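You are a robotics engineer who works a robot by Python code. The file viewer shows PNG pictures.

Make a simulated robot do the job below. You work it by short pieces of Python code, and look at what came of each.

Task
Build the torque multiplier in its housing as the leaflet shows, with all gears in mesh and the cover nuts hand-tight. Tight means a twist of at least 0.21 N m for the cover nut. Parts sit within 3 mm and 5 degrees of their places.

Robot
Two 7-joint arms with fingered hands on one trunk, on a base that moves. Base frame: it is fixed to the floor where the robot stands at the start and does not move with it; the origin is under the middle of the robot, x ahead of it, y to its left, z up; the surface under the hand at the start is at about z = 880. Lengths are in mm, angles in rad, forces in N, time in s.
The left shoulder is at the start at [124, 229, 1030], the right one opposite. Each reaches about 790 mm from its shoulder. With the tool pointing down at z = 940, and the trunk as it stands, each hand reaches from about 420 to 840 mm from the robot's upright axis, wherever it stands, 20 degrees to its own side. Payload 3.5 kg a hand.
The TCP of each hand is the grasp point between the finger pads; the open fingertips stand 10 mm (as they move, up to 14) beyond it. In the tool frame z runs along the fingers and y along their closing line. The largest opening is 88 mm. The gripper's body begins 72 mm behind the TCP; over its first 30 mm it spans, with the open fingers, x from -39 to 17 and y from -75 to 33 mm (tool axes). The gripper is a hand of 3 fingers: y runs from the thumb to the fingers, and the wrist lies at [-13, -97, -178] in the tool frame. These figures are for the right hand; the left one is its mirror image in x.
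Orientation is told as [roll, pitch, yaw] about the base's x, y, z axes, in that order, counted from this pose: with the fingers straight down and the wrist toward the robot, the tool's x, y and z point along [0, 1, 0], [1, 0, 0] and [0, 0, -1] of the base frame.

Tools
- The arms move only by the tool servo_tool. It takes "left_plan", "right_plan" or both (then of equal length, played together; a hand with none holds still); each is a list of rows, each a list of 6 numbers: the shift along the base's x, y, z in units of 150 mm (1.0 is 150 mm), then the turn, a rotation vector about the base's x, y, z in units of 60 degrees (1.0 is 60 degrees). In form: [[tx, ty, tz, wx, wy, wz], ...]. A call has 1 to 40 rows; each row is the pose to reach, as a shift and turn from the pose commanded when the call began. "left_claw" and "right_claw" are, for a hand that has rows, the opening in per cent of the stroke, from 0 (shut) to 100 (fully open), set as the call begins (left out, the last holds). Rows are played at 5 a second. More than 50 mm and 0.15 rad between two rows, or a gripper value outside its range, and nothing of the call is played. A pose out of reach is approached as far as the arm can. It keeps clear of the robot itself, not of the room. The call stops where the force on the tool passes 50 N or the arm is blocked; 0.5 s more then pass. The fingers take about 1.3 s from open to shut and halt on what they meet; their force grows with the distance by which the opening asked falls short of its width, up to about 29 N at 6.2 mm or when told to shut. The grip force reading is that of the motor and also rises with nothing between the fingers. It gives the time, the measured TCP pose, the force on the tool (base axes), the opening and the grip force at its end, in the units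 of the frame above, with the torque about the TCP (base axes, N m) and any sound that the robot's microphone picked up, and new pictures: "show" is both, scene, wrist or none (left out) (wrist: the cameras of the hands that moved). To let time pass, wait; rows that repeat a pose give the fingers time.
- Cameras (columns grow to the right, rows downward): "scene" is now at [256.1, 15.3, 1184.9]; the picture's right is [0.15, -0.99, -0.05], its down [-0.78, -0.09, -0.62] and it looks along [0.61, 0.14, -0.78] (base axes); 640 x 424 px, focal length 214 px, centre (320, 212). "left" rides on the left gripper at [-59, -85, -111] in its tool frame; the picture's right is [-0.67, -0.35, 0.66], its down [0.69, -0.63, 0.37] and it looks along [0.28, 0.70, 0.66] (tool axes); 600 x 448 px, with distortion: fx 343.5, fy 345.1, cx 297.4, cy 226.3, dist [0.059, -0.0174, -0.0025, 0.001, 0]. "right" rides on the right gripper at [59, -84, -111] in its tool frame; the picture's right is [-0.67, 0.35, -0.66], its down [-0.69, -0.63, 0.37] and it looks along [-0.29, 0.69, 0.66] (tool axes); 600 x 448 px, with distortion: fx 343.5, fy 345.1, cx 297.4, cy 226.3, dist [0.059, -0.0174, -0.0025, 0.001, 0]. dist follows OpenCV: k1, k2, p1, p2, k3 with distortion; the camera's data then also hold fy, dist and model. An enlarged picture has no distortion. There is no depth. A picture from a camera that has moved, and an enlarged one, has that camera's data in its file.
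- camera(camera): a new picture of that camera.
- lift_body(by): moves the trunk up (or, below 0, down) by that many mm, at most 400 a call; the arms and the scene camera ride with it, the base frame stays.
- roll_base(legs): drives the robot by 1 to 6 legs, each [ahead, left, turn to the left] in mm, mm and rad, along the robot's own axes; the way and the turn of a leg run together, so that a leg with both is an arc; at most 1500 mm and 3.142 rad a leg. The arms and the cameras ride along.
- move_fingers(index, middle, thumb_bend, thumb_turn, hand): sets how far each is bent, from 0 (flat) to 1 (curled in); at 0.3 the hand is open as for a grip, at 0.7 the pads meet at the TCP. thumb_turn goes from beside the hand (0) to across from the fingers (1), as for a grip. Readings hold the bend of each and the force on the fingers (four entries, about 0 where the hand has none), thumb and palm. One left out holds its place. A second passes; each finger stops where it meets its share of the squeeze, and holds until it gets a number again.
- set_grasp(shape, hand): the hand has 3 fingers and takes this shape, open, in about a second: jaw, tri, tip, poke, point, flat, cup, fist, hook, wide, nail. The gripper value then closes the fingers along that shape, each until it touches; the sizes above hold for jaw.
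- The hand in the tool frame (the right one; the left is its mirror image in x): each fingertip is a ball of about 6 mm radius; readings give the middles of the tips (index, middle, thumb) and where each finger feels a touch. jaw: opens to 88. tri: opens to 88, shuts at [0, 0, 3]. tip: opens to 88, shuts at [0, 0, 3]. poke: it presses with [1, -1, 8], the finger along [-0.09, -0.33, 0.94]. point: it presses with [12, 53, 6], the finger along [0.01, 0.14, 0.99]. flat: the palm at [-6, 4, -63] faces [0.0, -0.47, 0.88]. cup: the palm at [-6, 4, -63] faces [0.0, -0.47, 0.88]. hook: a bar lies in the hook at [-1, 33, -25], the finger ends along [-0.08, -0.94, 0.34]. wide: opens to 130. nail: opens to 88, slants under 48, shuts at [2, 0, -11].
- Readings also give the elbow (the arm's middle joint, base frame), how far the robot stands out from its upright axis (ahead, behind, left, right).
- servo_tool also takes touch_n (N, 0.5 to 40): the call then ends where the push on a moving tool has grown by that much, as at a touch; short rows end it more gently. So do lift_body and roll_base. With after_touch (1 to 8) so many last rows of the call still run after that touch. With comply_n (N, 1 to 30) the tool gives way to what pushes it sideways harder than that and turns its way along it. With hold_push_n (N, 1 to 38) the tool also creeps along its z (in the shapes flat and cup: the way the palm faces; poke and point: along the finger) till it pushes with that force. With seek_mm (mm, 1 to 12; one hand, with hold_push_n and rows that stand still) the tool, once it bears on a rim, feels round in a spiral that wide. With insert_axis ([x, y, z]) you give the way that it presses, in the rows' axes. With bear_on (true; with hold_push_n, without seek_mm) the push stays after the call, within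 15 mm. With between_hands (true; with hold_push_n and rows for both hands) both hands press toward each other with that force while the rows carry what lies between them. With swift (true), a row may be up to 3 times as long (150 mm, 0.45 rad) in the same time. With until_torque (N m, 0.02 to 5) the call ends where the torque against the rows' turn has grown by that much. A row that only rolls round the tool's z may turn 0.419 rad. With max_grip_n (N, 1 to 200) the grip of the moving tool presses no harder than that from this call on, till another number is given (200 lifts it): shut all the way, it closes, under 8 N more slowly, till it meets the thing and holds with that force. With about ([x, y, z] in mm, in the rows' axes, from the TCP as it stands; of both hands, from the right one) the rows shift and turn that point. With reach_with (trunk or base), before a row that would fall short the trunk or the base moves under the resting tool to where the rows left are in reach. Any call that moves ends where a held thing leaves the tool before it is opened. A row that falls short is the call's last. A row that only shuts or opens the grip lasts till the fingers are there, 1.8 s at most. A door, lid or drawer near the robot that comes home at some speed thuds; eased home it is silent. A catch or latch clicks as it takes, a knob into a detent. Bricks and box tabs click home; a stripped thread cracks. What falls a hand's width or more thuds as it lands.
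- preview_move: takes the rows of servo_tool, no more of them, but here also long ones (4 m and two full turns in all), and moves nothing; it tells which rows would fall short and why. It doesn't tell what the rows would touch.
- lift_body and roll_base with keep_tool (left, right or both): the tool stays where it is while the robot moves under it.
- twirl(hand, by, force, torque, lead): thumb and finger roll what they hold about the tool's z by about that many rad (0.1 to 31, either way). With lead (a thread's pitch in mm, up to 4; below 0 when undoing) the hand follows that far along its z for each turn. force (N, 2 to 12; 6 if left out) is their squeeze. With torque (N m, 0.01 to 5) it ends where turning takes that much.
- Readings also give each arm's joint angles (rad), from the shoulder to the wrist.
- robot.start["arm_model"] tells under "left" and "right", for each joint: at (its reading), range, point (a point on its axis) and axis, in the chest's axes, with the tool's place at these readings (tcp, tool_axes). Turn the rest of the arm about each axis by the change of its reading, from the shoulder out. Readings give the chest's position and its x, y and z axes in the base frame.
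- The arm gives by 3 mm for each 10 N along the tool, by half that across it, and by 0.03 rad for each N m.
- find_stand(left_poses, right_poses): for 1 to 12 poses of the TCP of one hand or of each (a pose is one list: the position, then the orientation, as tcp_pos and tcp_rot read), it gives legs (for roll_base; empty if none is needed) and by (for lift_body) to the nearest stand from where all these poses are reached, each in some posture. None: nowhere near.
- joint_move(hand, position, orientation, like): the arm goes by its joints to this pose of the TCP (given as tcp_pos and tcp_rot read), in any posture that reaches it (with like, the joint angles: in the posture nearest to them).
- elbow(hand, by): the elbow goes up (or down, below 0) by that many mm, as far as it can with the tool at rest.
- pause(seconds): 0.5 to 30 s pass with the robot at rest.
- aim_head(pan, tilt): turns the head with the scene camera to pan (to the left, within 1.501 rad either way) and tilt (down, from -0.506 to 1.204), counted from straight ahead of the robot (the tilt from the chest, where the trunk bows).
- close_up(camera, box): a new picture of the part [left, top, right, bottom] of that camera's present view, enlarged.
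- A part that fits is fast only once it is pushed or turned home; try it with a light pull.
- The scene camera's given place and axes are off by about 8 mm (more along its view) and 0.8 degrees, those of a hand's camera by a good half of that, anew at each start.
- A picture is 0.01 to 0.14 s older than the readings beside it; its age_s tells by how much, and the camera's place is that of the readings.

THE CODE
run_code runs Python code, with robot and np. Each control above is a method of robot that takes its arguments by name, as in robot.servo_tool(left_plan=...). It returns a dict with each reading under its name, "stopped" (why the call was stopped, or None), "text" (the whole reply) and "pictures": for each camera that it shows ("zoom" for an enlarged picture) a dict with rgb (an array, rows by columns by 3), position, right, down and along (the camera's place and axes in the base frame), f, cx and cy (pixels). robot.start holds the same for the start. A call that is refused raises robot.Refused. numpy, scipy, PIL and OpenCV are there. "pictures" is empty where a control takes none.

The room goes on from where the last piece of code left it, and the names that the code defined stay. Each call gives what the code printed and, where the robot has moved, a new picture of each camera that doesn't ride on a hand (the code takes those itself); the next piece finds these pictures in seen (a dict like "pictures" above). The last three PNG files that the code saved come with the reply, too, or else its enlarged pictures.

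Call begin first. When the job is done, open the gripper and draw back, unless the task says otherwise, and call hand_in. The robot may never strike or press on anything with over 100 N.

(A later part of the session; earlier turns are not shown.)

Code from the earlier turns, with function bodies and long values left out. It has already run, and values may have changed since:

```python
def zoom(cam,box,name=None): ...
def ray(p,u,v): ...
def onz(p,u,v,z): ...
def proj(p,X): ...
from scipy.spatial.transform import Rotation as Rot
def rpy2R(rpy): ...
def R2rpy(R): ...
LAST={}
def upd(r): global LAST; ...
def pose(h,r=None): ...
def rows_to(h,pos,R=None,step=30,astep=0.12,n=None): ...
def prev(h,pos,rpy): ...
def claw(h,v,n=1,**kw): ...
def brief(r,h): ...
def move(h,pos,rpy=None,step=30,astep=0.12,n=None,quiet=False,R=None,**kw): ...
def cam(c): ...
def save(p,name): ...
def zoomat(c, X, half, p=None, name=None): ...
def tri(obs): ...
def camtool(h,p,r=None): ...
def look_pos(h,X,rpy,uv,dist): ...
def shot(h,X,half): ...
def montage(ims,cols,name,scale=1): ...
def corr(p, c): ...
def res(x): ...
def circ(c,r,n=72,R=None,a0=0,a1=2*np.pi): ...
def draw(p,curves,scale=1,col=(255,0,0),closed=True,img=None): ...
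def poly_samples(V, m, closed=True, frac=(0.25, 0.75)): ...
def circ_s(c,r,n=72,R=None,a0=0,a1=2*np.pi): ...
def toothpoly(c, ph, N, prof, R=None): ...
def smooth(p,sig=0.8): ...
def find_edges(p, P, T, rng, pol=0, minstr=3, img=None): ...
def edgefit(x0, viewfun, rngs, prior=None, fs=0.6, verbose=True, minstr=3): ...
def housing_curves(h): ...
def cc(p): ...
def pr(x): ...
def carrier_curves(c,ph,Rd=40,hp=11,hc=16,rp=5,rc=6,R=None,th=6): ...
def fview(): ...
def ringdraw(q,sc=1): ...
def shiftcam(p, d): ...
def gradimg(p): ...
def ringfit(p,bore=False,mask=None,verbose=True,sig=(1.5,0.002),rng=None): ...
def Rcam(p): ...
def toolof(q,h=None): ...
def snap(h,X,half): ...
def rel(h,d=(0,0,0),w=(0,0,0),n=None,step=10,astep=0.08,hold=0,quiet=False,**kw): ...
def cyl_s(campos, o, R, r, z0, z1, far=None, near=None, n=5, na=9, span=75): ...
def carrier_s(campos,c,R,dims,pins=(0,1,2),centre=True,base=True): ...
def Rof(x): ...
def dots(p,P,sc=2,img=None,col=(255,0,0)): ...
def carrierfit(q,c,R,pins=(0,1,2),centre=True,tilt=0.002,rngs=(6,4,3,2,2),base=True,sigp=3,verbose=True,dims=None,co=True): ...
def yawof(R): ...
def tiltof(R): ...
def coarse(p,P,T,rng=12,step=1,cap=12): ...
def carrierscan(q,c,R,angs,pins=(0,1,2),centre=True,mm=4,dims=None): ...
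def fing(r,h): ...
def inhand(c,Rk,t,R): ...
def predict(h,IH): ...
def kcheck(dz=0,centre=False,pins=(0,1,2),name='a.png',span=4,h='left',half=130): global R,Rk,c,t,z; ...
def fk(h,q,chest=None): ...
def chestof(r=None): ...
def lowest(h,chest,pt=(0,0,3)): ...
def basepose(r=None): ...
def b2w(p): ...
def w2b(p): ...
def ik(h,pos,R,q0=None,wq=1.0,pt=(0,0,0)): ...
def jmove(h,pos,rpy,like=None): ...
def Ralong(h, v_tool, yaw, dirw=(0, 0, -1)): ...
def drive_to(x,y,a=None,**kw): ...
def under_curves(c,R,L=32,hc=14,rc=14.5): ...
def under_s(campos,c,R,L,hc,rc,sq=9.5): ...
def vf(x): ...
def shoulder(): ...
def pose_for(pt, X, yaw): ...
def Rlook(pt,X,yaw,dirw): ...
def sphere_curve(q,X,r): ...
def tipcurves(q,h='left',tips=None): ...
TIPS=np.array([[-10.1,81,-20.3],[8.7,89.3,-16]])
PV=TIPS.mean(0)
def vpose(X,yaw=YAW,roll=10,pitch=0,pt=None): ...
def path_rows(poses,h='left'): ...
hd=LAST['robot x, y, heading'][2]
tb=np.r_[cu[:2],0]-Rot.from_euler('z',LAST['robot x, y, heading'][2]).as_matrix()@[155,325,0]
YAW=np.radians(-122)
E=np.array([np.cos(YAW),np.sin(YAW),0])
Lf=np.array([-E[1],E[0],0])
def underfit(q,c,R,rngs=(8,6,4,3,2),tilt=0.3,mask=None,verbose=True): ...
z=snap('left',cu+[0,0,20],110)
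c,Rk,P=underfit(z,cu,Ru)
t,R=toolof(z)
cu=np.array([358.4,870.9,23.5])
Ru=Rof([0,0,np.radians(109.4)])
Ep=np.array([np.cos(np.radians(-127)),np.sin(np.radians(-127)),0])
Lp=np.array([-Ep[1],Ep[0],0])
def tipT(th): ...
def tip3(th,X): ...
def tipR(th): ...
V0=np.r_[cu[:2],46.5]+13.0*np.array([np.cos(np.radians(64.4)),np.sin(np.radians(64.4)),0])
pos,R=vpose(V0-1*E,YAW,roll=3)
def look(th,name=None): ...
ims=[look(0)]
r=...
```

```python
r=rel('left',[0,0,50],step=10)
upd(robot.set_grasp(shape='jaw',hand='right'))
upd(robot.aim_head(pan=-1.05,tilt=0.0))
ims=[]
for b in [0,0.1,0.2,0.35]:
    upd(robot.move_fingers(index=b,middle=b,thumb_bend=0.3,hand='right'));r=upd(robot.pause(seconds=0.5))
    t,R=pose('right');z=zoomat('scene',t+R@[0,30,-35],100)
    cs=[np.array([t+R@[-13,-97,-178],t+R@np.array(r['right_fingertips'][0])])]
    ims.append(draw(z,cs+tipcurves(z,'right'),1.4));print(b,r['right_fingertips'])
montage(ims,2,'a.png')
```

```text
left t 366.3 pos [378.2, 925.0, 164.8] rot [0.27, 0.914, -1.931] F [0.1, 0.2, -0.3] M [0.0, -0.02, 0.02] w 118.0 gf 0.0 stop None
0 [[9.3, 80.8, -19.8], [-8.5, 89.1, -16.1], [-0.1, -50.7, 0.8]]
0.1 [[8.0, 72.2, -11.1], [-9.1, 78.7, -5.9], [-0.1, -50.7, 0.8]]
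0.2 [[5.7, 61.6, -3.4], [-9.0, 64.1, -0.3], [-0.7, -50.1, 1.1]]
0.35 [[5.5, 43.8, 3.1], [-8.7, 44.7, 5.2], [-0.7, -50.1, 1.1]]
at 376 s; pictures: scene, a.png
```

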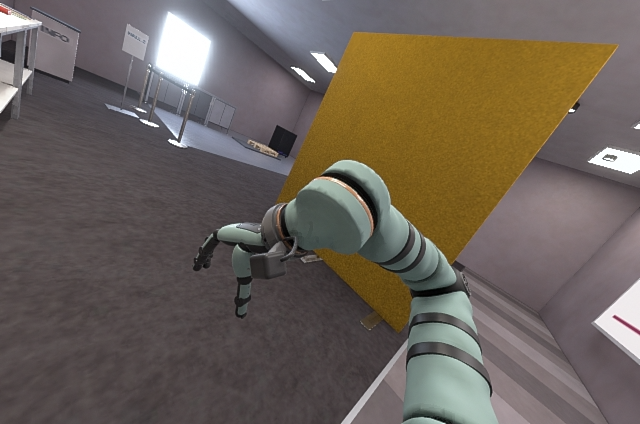

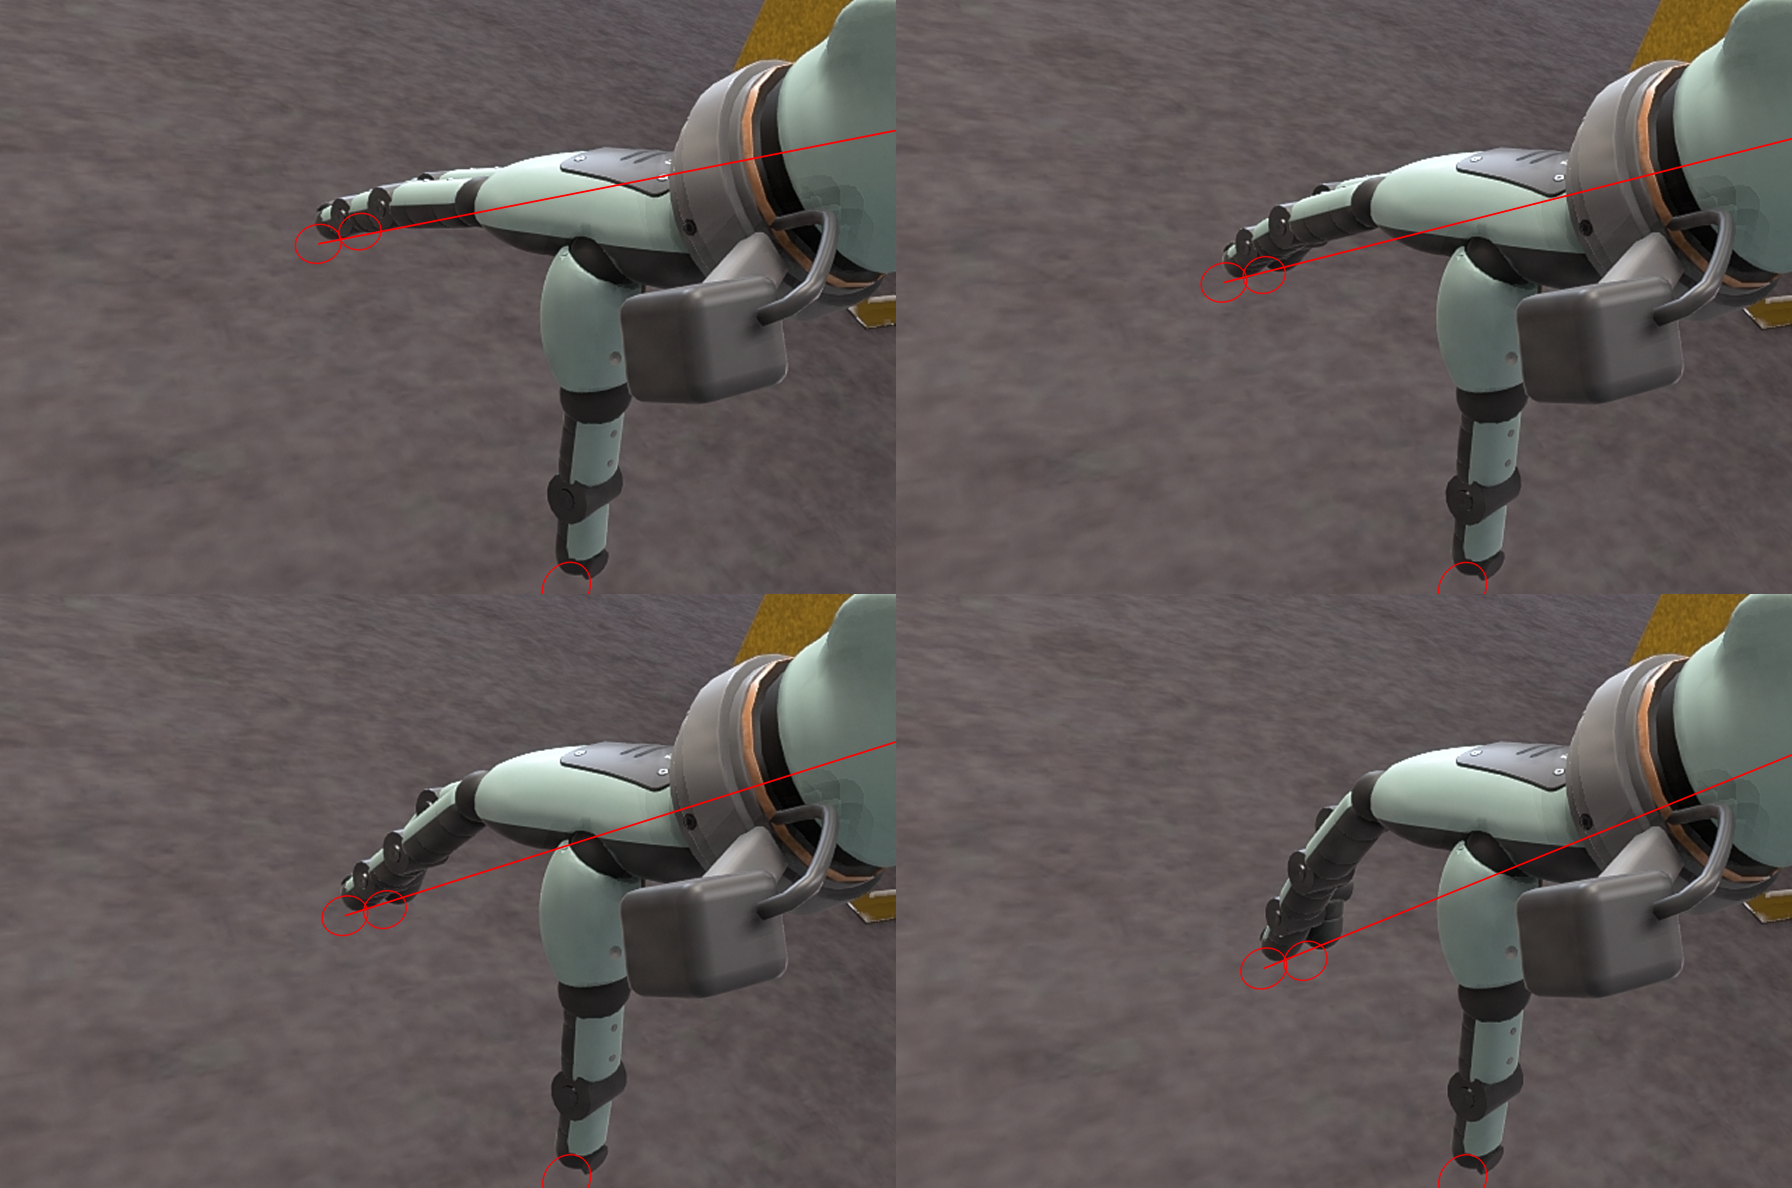

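```python
upd(robot.set_grasp(shape='tip',hand='right'));claw('right',50)
upd(robot.aim_head(pan=0.8,tilt=0.9))
pos,R=vpose(np.r_[cu[:2],100]-40*E,YAW,roll=0);r=move('left',pos,R=R,step=10)
upd(robot.pause(seconds=0.5))
z=snap('left',cu+10*E+[0,0,10],110)
def underscan(q,c,Rs,mm=20):
    best=(-1,);c=np.array(c,float);depth=(c-q['position'])@q['along']
    for Ra in Rs:
        d,sc=coarse(q,*under_s(q['position'],c,Ra,29.5,12,14.65,9.4),rng=int(mm*q['f']/depth),step=2,cap=6)
        if sc>best[0]: best=(sc,c+d,Ra)
    return best[1],best[2]
c,Rk=underscan(z,cu+12*E,[Rof([0,0,np.radians(a)]) for a in range(90,115,3)],mm=12)
c,Rk,P=underfit(z,c,Rk);print(c,yawof(Rk),tiltof(Rk))
save(dots(z,P),'a.png')
```

```text
left t 382.2 pos [406.7, 960.5, 161.7] rot [0.209, 0.988, -1.969] F [-0.7, -0.1, -0.2] M [0.02, 0.02, -0.01] w 118.7 gf 0.1 stop None
n 83 median px 0.48 inl 0.86
[349.54 859.95  21.84] 103.5107030340855 [-0.64  0.08]
at 383 s; pictures: scene, a.png
```

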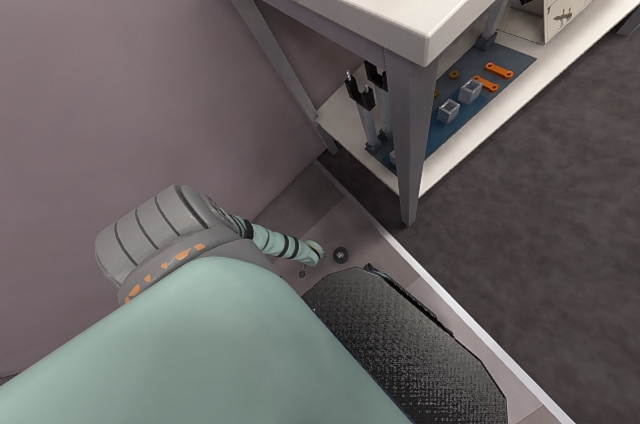

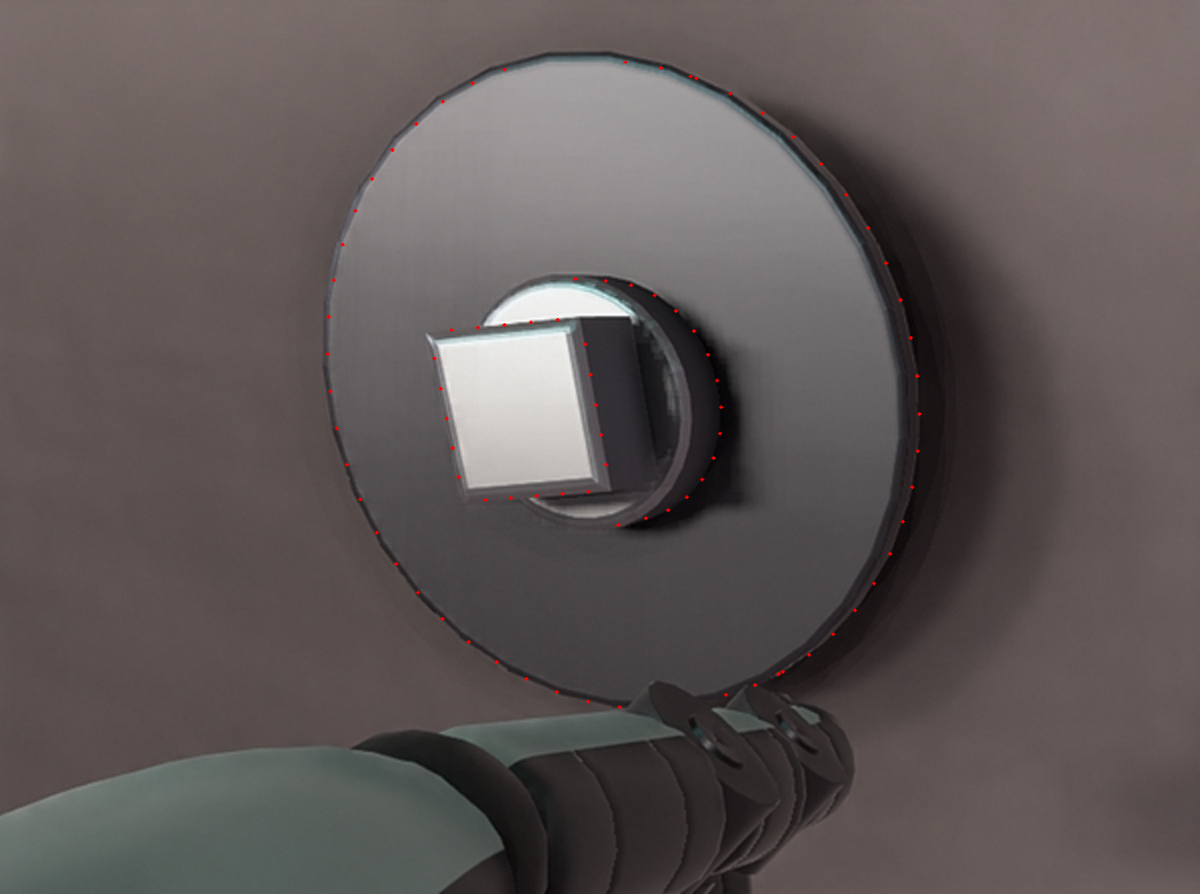

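```python
cu=np.array([349.9,860.3,23.2]);Ru=Rof([0,0,np.radians(103.5)])
r=upd(robot.move_fingers(index=0.13,middle=0.15,thumb_bend=0.3,hand='left'));r=upd(robot.pause(seconds=0.7));print(r['left_fingertips'])
TIPS=np.array(r['left_fingertips'])[:2];PV=TIPS.mean(0)
YAW=np.radians(-124);E=np.array([np.cos(YAW),np.sin(YAW),0])
def az(d): return np.array([np.cos(np.radians(d)),np.sin(np.radians(d)),0])
V0=np.r_[cu[:2],47]+14.5*az(-121.5)
ps=[vpose(V0+8*E+[0,0,35],YAW,roll=0),vpose(V0+8*E,YAW,roll=0),vpose(V0,YAW,roll=0),vpose(V0+18*az(43.5)+[0,0,2.5],YAW,roll=0)]
print(w2b(V0),robot.preview_move(left_plan=path_rows(ps))['text'])
```

```text
[[-8.1, 68.7, -9.0], [9.3, 70.6, -3.9], [0.2, -49.7, 1.1]]
[167.28 305.15  47.  ] every row is in reach
left fingertips at the last pose, as now bent (base frame): [[347.0, 863.0, 52.0], [364.0, 856.0, 48.0], [394.0, 935.0, 135.0]]
at 384 s; pictures: scene
```

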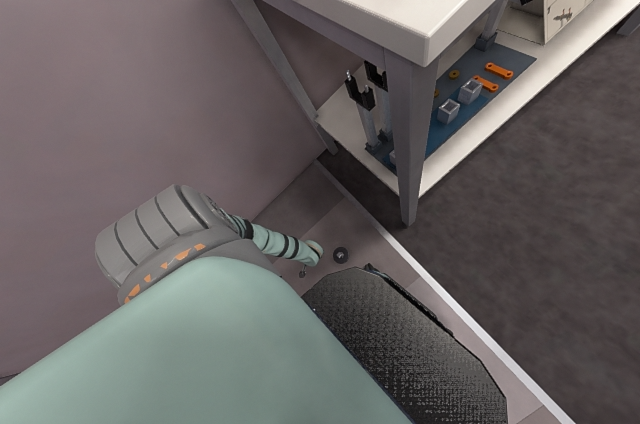

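```python
r=move('left',*ps[0][:1],R=ps[0][1],step=12)
r=move('left',ps[1][0],R=ps[1][1],step=7,touch_n=3)
r=move('left',ps[2][0],R=ps[2][1],step=3);fing(r,'left')
r=move('left',ps[3][0],R=ps[3][1],step=2.5);fing(r,'left')
r=upd(robot.pause(seconds=0.5));fing(r,'left')
r=rel('left',6*E+[0,0,8],step=4)
r=rel('left',[0,0,35],step=10)
pos,R=vpose(np.r_[cu[:2],100]-40*E,YAW,roll=0);r=move('left',pos,R=R,step=10)
upd(robot.pause(seconds=0.5))
z=snap('left',cu+[0,0,10],110)
def Rtilt(azd,th,R): return Rot.from_rotvec(az(azd+90)*np.radians(th)).as_matrix()@R
c,Rk=underscan(z,cu+8*az(43.5),[Rtilt(a,th,Rof([0,0,np.radians(a+60)])) for a in range(30,60,5) for th in (0,20)],mm=12)
c,Rk,P=underfit(z,c,Rk);print(c,yawof(Rk),tiltof(Rk))
save(dots(z,P),'a.png')
```

```text
left t 386.4 pos [361.8, 886.0, 129.4] rot [0.162, 0.819, -2.047] F [-0.2, 0.4, 0.5] M [0.02, 0.02, -0.02] w 105.2 gf 0.0 stop None
left t 388.1 pos [362.7, 888.7, 93.2] rot [0.162, 0.816, -2.047] F [0.4, -0.5, -0.3] M [0.05, 0.04, 0.0] w 105.2 gf 0.1 stop None
left t 389.0 pos [367.5, 893.4, 92.5] rot [0.146, 0.819, -2.059] F [0.2, 0.3, -0.3] M [0.01, -0.01, 0.02] w 105.2 gf 0.4 stop None
  tips [[-8.1, 68.7, -9.0], [9.3, 70.6, -3.9], [0.2, -49.7, 1.1]] ff [0.1, 0.1, 0.0, 0.0, 0.0, 0.1] touch None
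left t 391.0 pos [378.4, 906.6, 97.6] rot [0.171, 0.846, -2.04] F [0.4, -1.1, 0.3] M [-0.07, 0.03, -0.01] w 105.3 gf 0.8 stop None
  tips [[-8.1, 68.7, -9.0], [11.4, 70.7, -2.1], [0.2, -49.7, 1.1]] ff [0.1, 1.3, 0.0, 0.0, 0.1, 0.1] touch [None, [7.1, 68.8, 1.8], None]
  tips [[-8.1, 68.7, -9.0], [7.1, 69.9, -4.2], [0.2, -49.7, 1.1]] ff [0.4, 1.4, 0.0, 0.0, 0.1, 0.0] touch [[-5.4, 68.3, -5.2], [3.2, 69.5, -1.0], None]
left t 392.5 pos [375.4, 901.8, 107.7] rot [0.17, 0.851, -2.041] F [0.0, 0.2, 0.4] M [0.01, 0.05, 0.05] w 101.8 gf 0.1 stop None
left t 393.6 pos [376.2, 901.3, 142.5] rot [0.17, 0.851, -2.041] F [0.0, 0.4, 0.3] M [0.0, -0.01, -0.05] w 102.0 gf 0.1 stop None
left t 395.0 pos [393.9, 936.4, 150.4] rot [0.17, 0.893, -2.039] F [-0.1, 1.2, 0.2] M [-0.01, -0.02, 0.01] w 103.0 gf 0.1 stop None
n 76 median px 0.54 inl 0.68
[356.69 866.73  22.2 ] 114.19364540660658 [12.66 14.14]
at 396 s; pictures: scene, a.png
```

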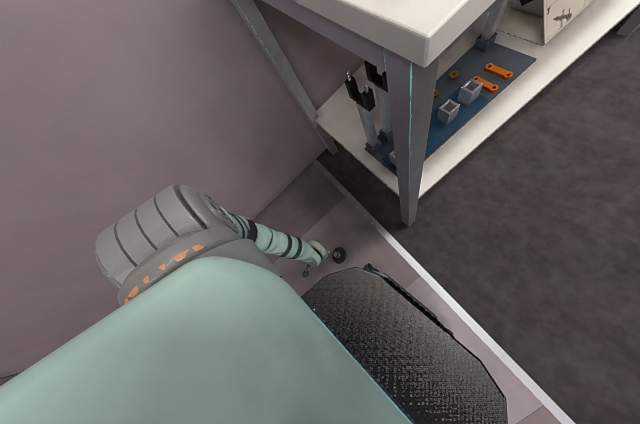

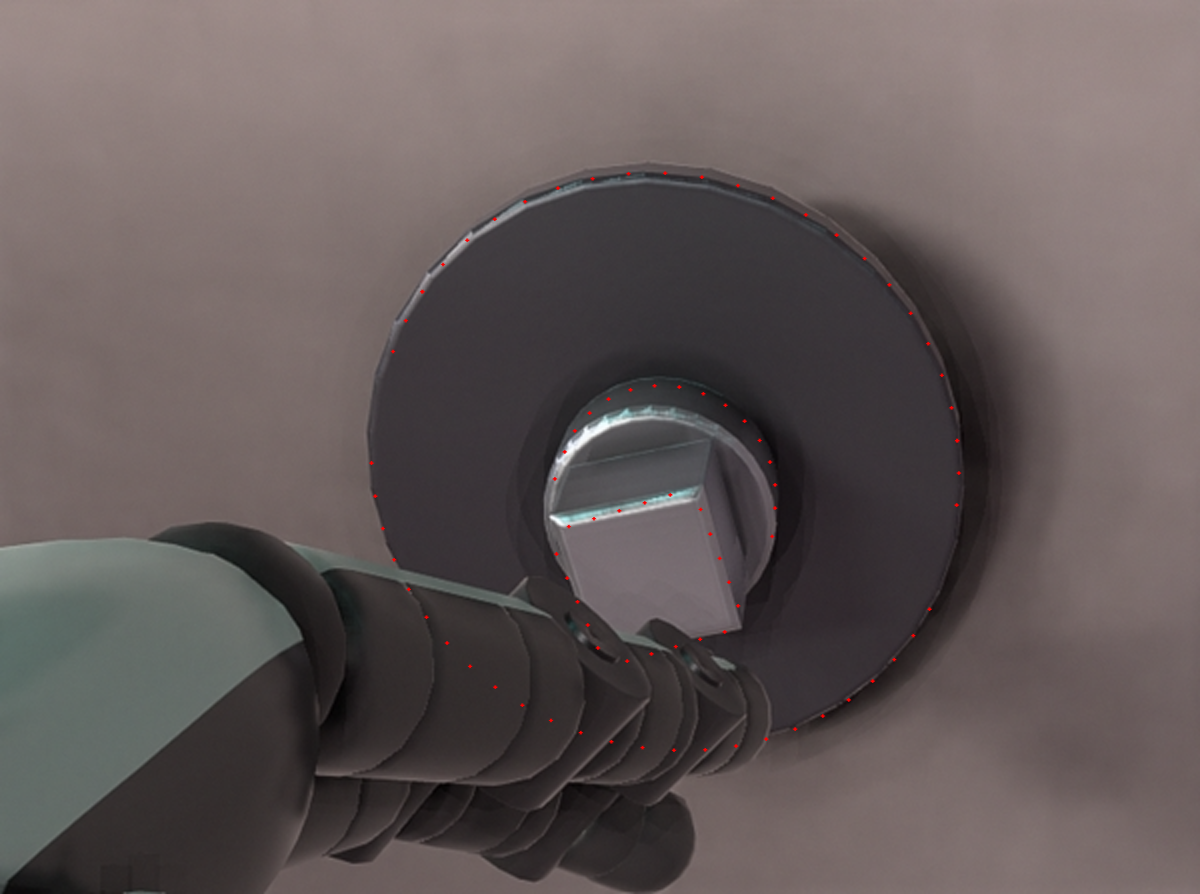

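```python
VF=[z]
for ry,s_,l_ in [(-100,-10,50),(-150,-50,30)]:
    pos,R=vpose(np.r_[c[:2],105]+s_*E+l_*Lf,np.radians(ry),roll=0,pitch=-8)
    t=robot.preview_move(left_plan=rows_to('left',pos,R,step=12))['text'].split('\n')[0];print(t)
    if t.startswith('every'):
        move('left',pos,R=R,step=12);upd(robot.pause(seconds=0.5));VF.append(snap('left',c+[0,0,5],100))
def multifit(VV,c,R):
    def RR(x): return Rot.from_rotvec(x[3:6]).as_matrix()@R
    def vf(x):
        out=[]
        for i,v in enumerate(VV):
            q=shiftcam(v,np.r_[x[6+3*i:9+3*i],0,0,0])
            out.append((q,*under_s(q['position'],x[:3],RR(x),29.5,12,14.65,9.4),0))
        return out
    x,s=edgefit(np.r_[c,0,0,0,np.zeros(3*len(VV))],vf,[10,8,6,4,3,2],lambda x:x[6:]/0.7,minstr=1.5)
    o=vf(x);montage([dots(a[0],a[1],1) for a in o],3,'a.png')
    return x[:3],RR(x)
c,Rk=multifit(VF,np.r_[c[:2],23.8],Rtilt(54,21,Rof([0,0,np.radians(114)])));print(c,yawof(Rk),tiltof(Rk))
rim=circ(c-6*Rk[:,2],40,360,R=Rk);print(rim[np.argmax(rim[:,2])],rim[np.argmin(rim[:,2])])
```

```text
every row is in reach
left t 396.9 pos [403.4, 906.8, 141.7] rot [0.259, 0.666, -1.52] F [0.1, 0.1, -0.5] M [0.03, -0.04, 0.0] w 103.7 gf 0.0 stop None
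every row is in reach
left t 399.4 pos [453.4, 922.0, 150.2] rot [0.105, 0.814, -2.556] F [-0.3, 0.7, -0.2] M [-0.01, -0.01, 0.01] w 103.7 gf 0.0 stop None
n 240 median px 0.60 inl 0.74
[356.05 867.07  24.14] 107.89167281645392 [12.81 14.05]
[329.17 837.81  31.75] [380.24 893.38   5.21]
at 400 s; pictures: scene, a.png
```

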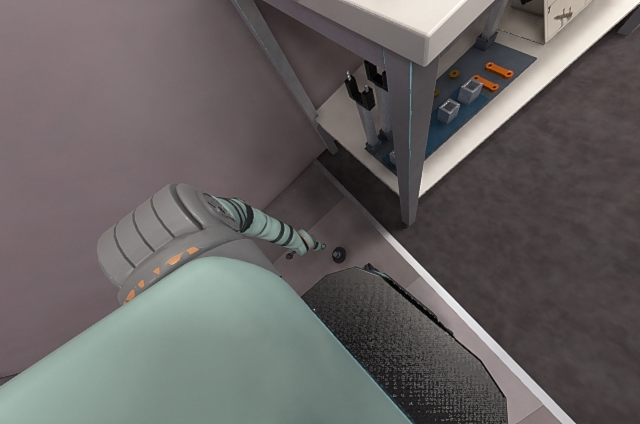

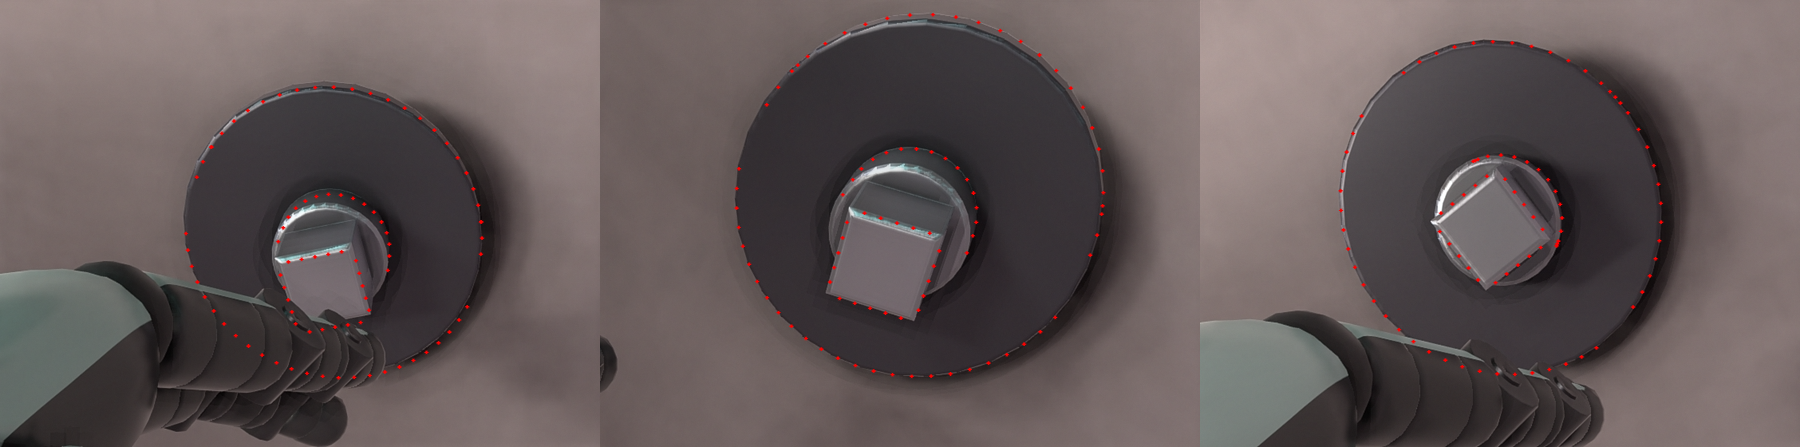

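```python
r=upd(robot.move_fingers(index=0.0,middle=0.1,thumb_bend=0.3,hand='left'));r=upd(robot.pause(seconds=0.7));print(r['left_fingertips'])
PM=np.array(r['left_fingertips'][1])
A=np.array([330.3,837.2,32.]);D_=az(52);YAW=np.radians(-126);E=az(-126)
def mpose(s_,zz,l_=0,pitch=0): return vpose(np.r_[A[:2],zz]+s_*D_+l_*az(142),YAW,roll=0,pt=PM,pitch=pitch)
ps=[mpose(-14,100),mpose(-14,40),mpose(-14,29),mpose(-4,29),mpose(10,42),mpose(40,60)]
print(w2b(A),robot.preview_move(left_plan=path_rows(ps))['text'])
for p_ in ps: print(ik('left',*p_,wq=0.3))
```

```text
[[-8.9, 80.0, -20.5], [8.7, 76.7, -6.1], [-0.1, -50.2, 1.4]]
[173.8  290.41  32.  ] every row is in reach
left fingertips at the last pose, as now bent (base frame): [[332.0, 867.0, 67.0], [355.0, 867.0, 61.0], [392.0, 946.0, 154.0]]
(array([ 0.32,  0.6 , -1.09,  1.16,  0.27, -0.86,  0.52]), np.float64(0.00024218406876172648), np.float64(1.6217742760902145e-06))
(array([ 0.46,  0.33, -1.14,  0.53,  0.2 , -0.48,  0.41]), np.float64(0.001380144412327375), np.float64(2.919645150101249e-06))
(array([ 0.55,  0.19, -1.45,  0.2 ,  0.36, -0.27,  0.45]), np.float64(2.452515793138213), np.float64(0.003492255257564057))
(array([ 0.54,  0.2 , -1.46,  0.2 ,  0.37, -0.27,  0.46]), np.float64(2.7998761620755017), np.float64(0.00398066262361493))
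(array([ 0.44,  0.36, -1.14,  0.55,  0.2 , -0.49,  0.41]), np.float64(0.001238671381938727), np.float64(2.7234620976930465e-06))
(array([ 0.36,  0.49, -1.13,  0.78,  0.23, -0.63,  0.46]), np.float64(0.0003400873516219586), np.float64(1.6221954980980029e-06))
at 402 s; pictures: scene
```

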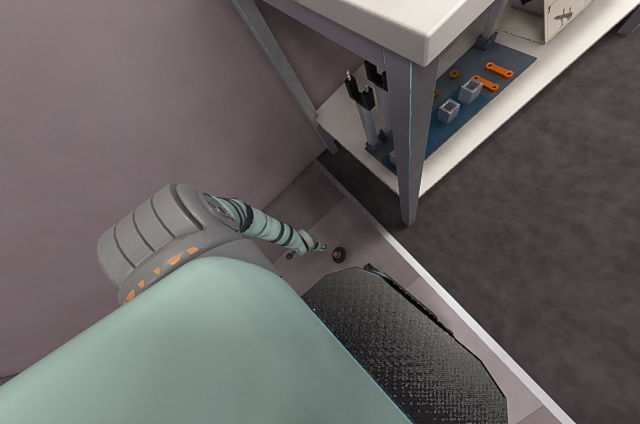

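```python
def go(ps_,**kw): return move('left',ps_[0],R=ps_[1],**kw)
go(ps[0],step=12);go(mpose(-14,60),step=10);go(ps[1],step=6,touch_n=3)
for i in range(2): r=go(mpose(-14,28),step=4)
r=upd(robot.pause(seconds=0.5));fing(r,'left');print(r['left_joint angles'],r['chest position'])
z=snap('left',c+[0,0,5]-15*D_,120);t,R=toolof(z);M_=t+R@np.array(r['left_fingertips'][1]);print(M_,(M_-A)@D_,(M_-A)@az(142))
save(draw(z,under_curves(c,Rk,30,12,14.6)+tipcurves(z),2),'a.png')
```

```text
left t 403.9 pos [344.5, 878.3, 151.0] rot [0.099, 0.818, -2.115] F [0.7, -0.2, -0.3] M [0.0, 0.02, -0.02] w 118.2 gf 0.0 stop None
left t 405.1 pos [345.1, 878.4, 112.1] rot [0.102, 0.818, -2.117] F [-0.7, -0.6, 0.3] M [-0.01, 0.01, 0.04] w 118.2 gf 0.0 stop None
left t 406.4 pos [344.3, 881.2, 90.6] rot [0.086, 0.81, -2.125] F [0.3, -0.3, 0.3] M [-0.04, 0.0, -0.06] w 118.2 gf 0.0 stop None
left t 407.4 pos [344.6, 877.9, 80.1] rot [0.091, 0.817, -2.12] F [0.3, -0.2, 0.1] M [0.0, -0.01, 0.01] w 118.2 gf 0.0 stop None
left t 408.2 pos [345.8, 879.8, 82.0] rot [0.082, 0.819, -2.129] F [0.1, 0.0, 1.1] M [-0.01, -0.03, 0.03] w 118.2 gf 0.0 stop None
  tips [[-9.7, 81.4, -21.0], [8.7, 76.7, -6.1], [-0.1, -50.2, 1.4]] ff [0.0, 0.0, 0.0, 0.0, 0.0, 0.0] touch None
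[0.553, 0.225, -1.501, 0.272, 0.379, -0.311, 0.511] [37.7, 791.2, 886.4]
[321.49 827.23  29.3 ] -13.27944250588435 0.8109366712047397
at 409 s; pictures: scene, a.png
```

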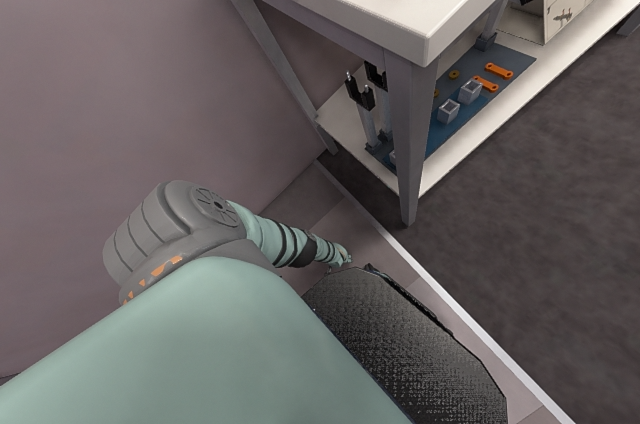

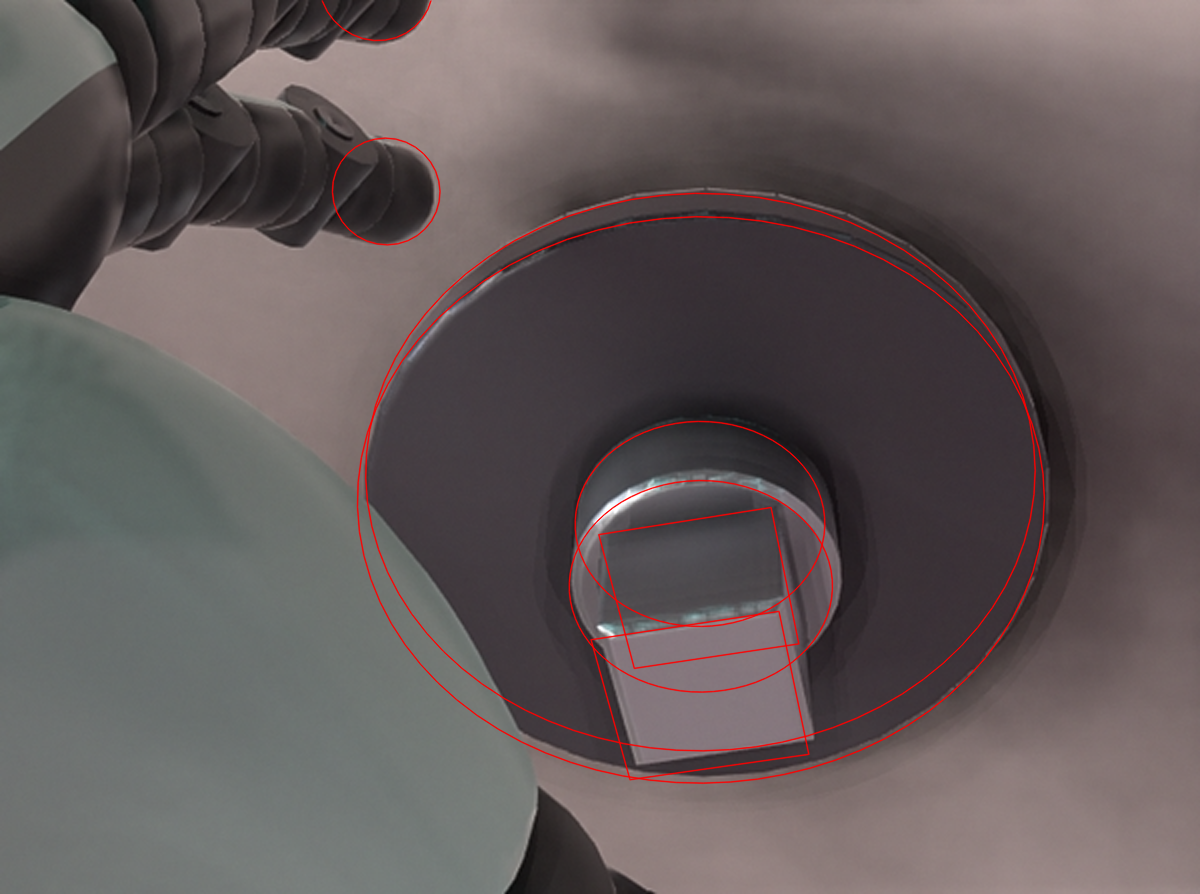

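```python
def lk(X=None,half=130):
    r=upd(robot.pause(seconds=0.5));fing(r,'left');print('  F',r['left_mean force'])
    z=snap('left',c+[0,0,10] if X is None else X,half);t,R=toolof(z);M_=t+R@np.array(r['left_fingertips'][1]);print('  s,l,z',(M_-A)@D_,(M_-A)@az(142),M_[2])
    return z
ims=[]
r=rel('left',9.5*D_,step=2);ims.append(lk())
r=rel('left',8*D_+[0,0,8],step=1.5);ims.append(lk())
r=rel('left',9*D_+[0,0,9],step=1.5);ims.append(lk())
ims.append(zoomat('scene',c+[0,0,10],54))
montage(ims,2,'a.png',1.4)
```

```text
left t 410.1 pos [352.3, 887.0, 80.6] rot [0.082, 0.819, -2.128] F [0.0, -0.7, 0.1] M [0.05, 0.02, -0.02] w 118.2 gf 0.3 stop None
  tips [[-9.7, 81.4, -21.0], [9.3, 77.1, -7.0], [-0.1, -50.2, 1.4]] ff [0.0, 0.8, 0.0, 0.0, 0.1, 0.0] touch [None, [10.3, 71.7, -5.8], None]
  F [-0.05, -0.28, -0.04]
  s,l,z -5.689570287195202 -0.05579927650495575 30.45998427671711
left t 412.7 pos [356.9, 894.9, 87.2] rot [0.083, 0.817, -2.13] F [0.1, -0.7, 0.2] M [-0.01, 0.02, 0.0] w 118.3 gf 0.3 stop None
  tips [[-9.7, 81.4, -21.0], [9.3, 78.3, -7.6], [-0.4, -51.0, 1.2]] ff [0.1, 0.6, 0.0, 0.0, 0.0, 0.0] touch [None, [9.6, 77.5, -2.4], None]
  F [-0.27, 0.02, 0.23]
  s,l,z 1.5364929233430433 1.1367486541881844 35.94108600899191
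left t 415.5 pos [361.9, 901.2, 95.5] rot [0.082, 0.813, -2.131] F [-1.8, -1.2, 1.6] M [-0.07, 0.11, -0.08] w 118.4 gf 1.0 stop None
  tips [[-9.7, 81.4, -21.0], [9.0, 80.6, -9.3], [0.2, -49.9, 1.6]] ff [0.0, 0.1, 0.0, 0.1, 0.0, 0.0] touch None
  F [-0.8, 0.15, 0.04]
  s,l,z 8.970729192394092 0.33865327772741344 43.67711305067795
at 416 s; pictures: scene, a.png
```

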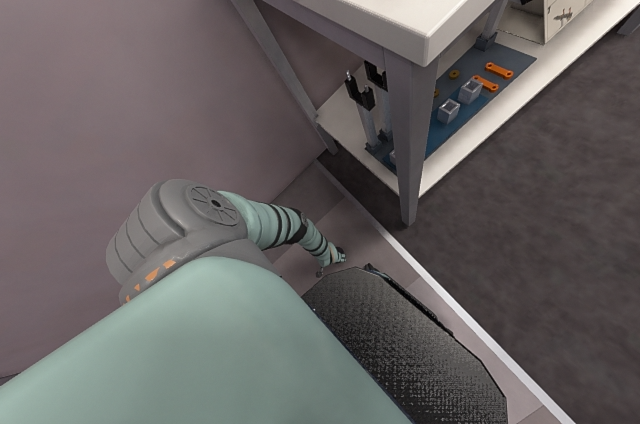

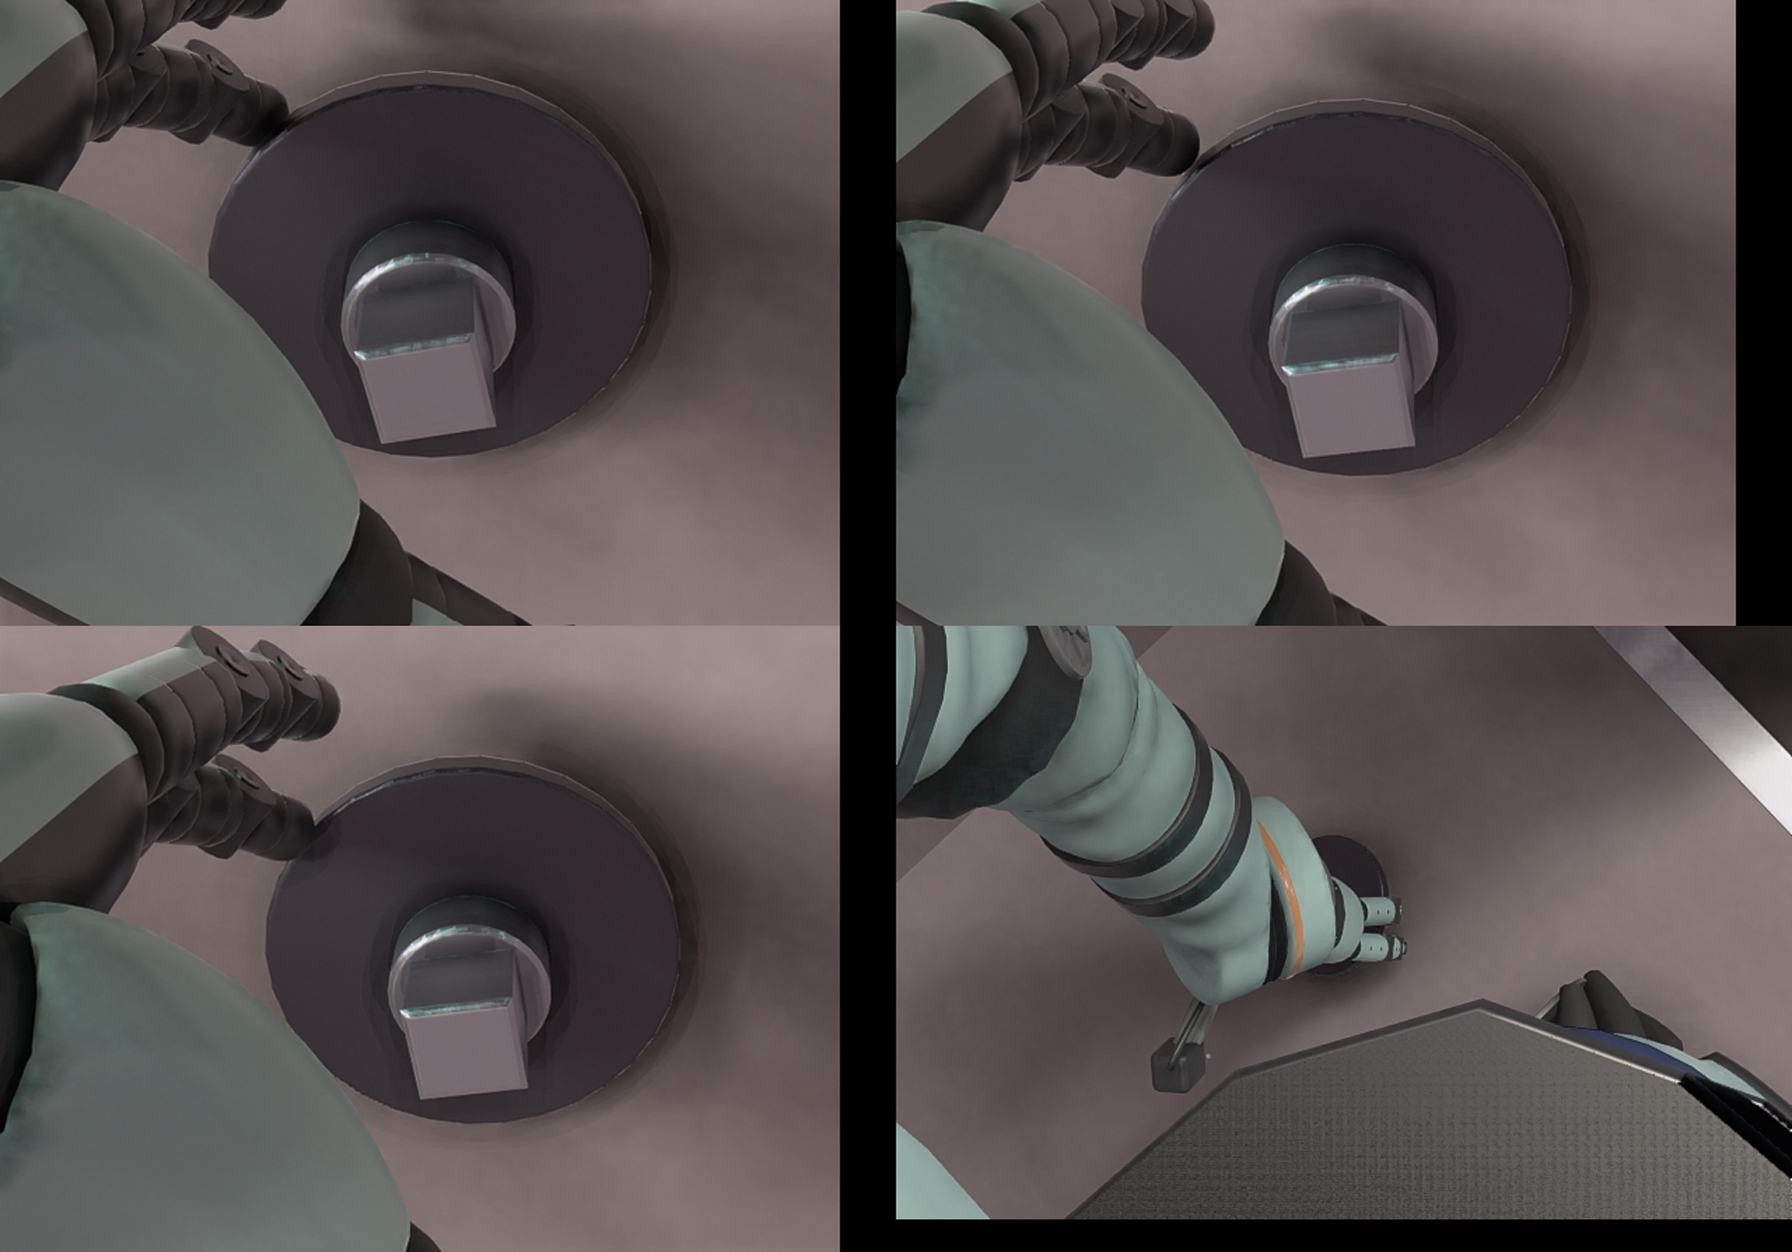

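```python
r=rel('left',-10*D_+[0,0,25],step=8)
r=upd(robot.move_fingers(index=0.0,middle=0.08,thumb_bend=0.3,hand='left'));r=upd(robot.pause(seconds=0.7));print(r['left_fingertips'])
PM=np.array(r['left_fingertips'][1])
def Rlean(azd,th=20.5): return Rtilt(azd,th,Rof([0,0,np.radians(azd+60)]))
def leanfit(z,c,azs,mm=10):
    c,Rk=underscan(z,np.r_[c[:2],23.8],[Rlean(a) for a in azs],mm=mm)
    c0=c.copy();a0=yawof(Rk)-60
    def vf(x): return [(z,*under_s(z['position'],x[:3],Rlean(x[3]),29.0,12,14.65,9.4),0)]
    x,s=edgefit(np.r_[c,a0],vf,[8,6,4,3,2],lambda x:[(x[2]-23.8)/0.5],minstr=1.5)
    return x[:3],Rlean(x[3]),x[3],vf(x)[0][1]
z=snap('left',c+[0,0,5],120)
c,Rk,ad,P=leanfit(z,c+3*D_,range(40,66,3));print(c,ad)
rim=circ(c-6*Rk[:,2],40,360,R=Rk);print(rim[np.argmax(rim[:,2])])
save(dots(z,P),'a.png')
```

```text
left t 417.4 pos [356.4, 892.9, 121.2] rot [0.083, 0.82, -2.129] F [-1.0, 0.4, -0.3] M [0.0, 0.01, 0.0] w 118.4 gf 0.1 stop None
[[-9.7, 81.4, -21.0], [9.2, 79.5, -8.1], [0.2, -49.9, 1.6]]
n 83 median px 0.54 inl 0.78
[361.91 876.7   24.95] 43.22081839223131
[333.08 849.6   33.34]
at 419 s; pictures: scene, a.png
```

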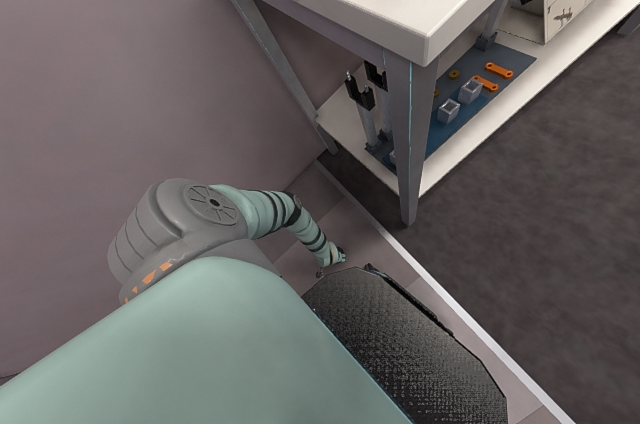

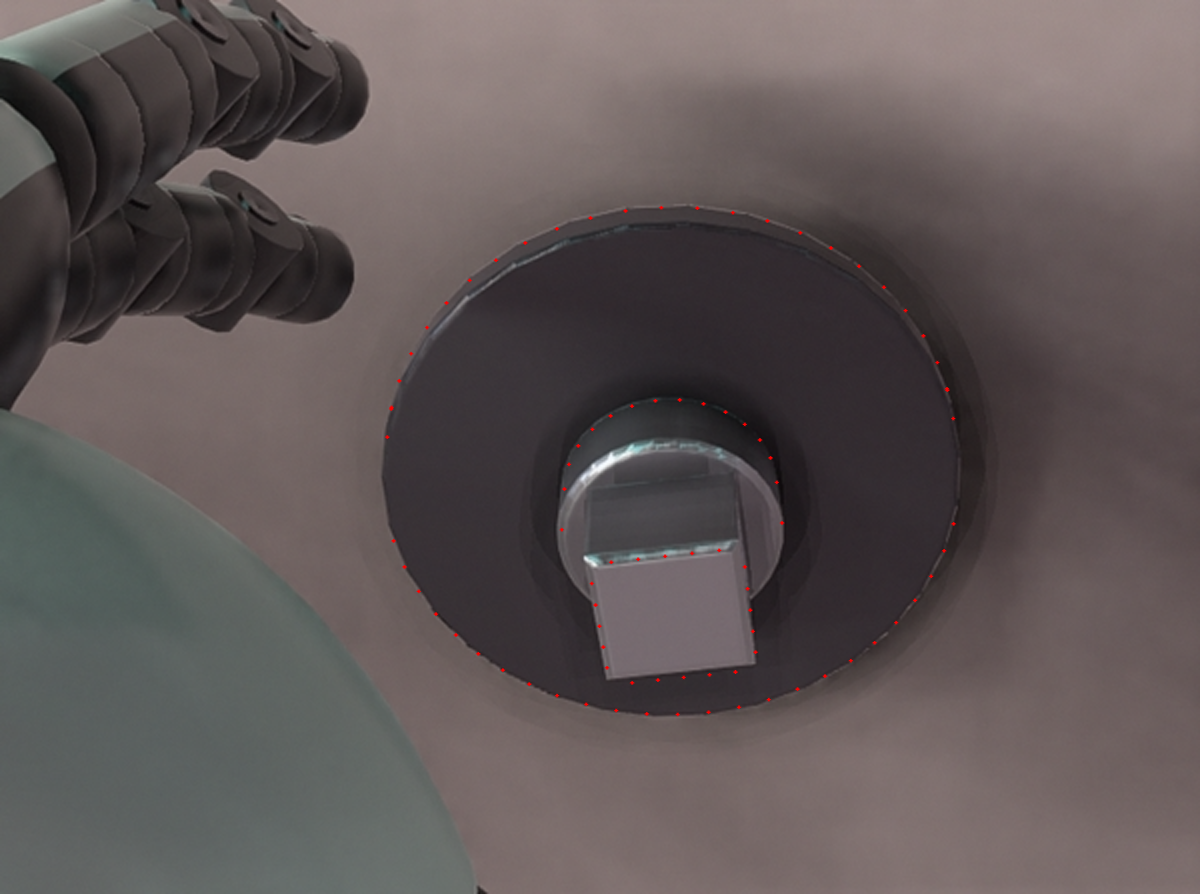

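```python
A=np.array([333.4,850.2,32.]);D_=az(43);YAW=np.radians(-133);E=az(-133)
def mpose(s_,zz,l_=0,pitch=0): return vpose(np.r_[A[:2],zz]+s_*D_+l_*np.cross([0,0,1],D_),YAW,roll=0,pt=PM,pitch=pitch)
go(mpose(-14,60),step=10);go(mpose(-14,38),step=6,touch_n=3)
for i in range(2): r=go(mpose(-12,28),step=4)
def lk(X=None,half=130):
    r=upd(robot.pause(seconds=0.5));fing(r,'left')
    z=snap('left',c+[0,0,10] if X is None else X,half);t,R=toolof(z);tp=np.array(r['left_fingertips'][1]);M_=t+R@tp
    n_=None
    if r.get('left_touch') and r['left_touch'][1] is not None:
        n_=R@(np.array(r['left_touch'][1])-tp);n_=round(np.degrees(np.arctan2(n_[2],n_@D_)))
    print('  s,l,z',np.array([(M_-A)@D_,(M_-A)@np.cross([0,0,1],D_),M_[2]]),'normal up',n_,'F',r['left_mean force'])
    return z
ims=[lk()]
t,R=toolof(ims[0]);M_=t+R@PM
r=rel('left',(-2-(M_-A)@D_)*D_-((M_-A)@np.cross([0,0,1],D_))*np.cross([0,0,1],D_),step=2);ims.append(lk())
for b in [0.12,0.16]:
    upd(robot.move_fingers(middle=b,hand='left'));ims.append(lk())
montage(ims,2,'a.png',1.4)
```

```text
left t 419.8 pos [352.7, 891.2, 114.2] rot [0.061, 0.859, -2.273] F [-0.5, 1.3, 0.0] M [-0.04, 0.02, -0.03] w 118.4 gf 0.0 stop None
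left t 421.1 pos [356.1, 890.3, 90.7] rot [0.06, 0.859, -2.271] F [0.2, -0.3, 0.4] M [0.02, -0.02, 0.02] w 118.4 gf 0.2 stop None
left t 422.0 pos [353.7, 891.8, 83.8] rot [0.059, 0.85, -2.271] F [0.2, 0.0, 0.6] M [0.0, -0.02, -0.02] w 118.4 gf 0.0 stop None
left t 422.6 pos [355.8, 894.7, 83.6] rot [0.056, 0.858, -2.282] F [0.0, 0.0, 1.0] M [-0.04, -0.01, 0.02] w 118.4 gf 0.0 stop None
  tips [[-9.7, 81.4, -21.0], [9.2, 79.5, -8.1], [0.2, -49.9, 1.6]] ff [0.1, 0.1, 0.1, 0.0, 0.1, 0.1] touch None
  s,l,z [-11.16   1.26  29.54] normal up None F [0.15, 0.09, -0.02]
left t 424.5 pos [364.2, 897.4, 84.4] rot [0.056, 0.858, -2.284] F [-1.3, -1.1, -0.3] M [-0.05, 0.05, -0.05] w 118.4 gf 1.0 stop None
  tips [[-9.7, 81.4, -21.0], [8.4, 80.2, -7.6], [0.2, -49.9, 1.6]] ff [0.1, 1.2, 0.0, 0.0, 0.0, 0.0] touch [None, [10.1, 73.9, -8.4], None]
  s,l,z [-1.97  1.49 27.56] normal up 56 F [-1.3, -1.17, 0.54]
  tips [[-9.7, 81.4, -21.0], [9.2, 74.6, -4.9], [0.6, -50.1, 1.2]] ff [0.0, 0.0, 0.0, 0.1, 0.0, 0.0] touch None
  s,l,z [ 4.13  0.71 30.04] normal up None F [-0.16, -0.28, -0.23]
  tips [[-9.7, 81.4, -21.0], [9.2, 72.1, -4.1], [0.4, -50.8, 1.0]] ff [0.1, 1.2, 0.0, 0.0, 0.1, 0.0] touch [None, [10.2, 69.4, -1.5], None]
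  s,l,z [ 5.99  0.84 31.32] normal up 6 F [-0.23, -0.19, -0.07]
at 429 s; pictures: scene, a.png
```

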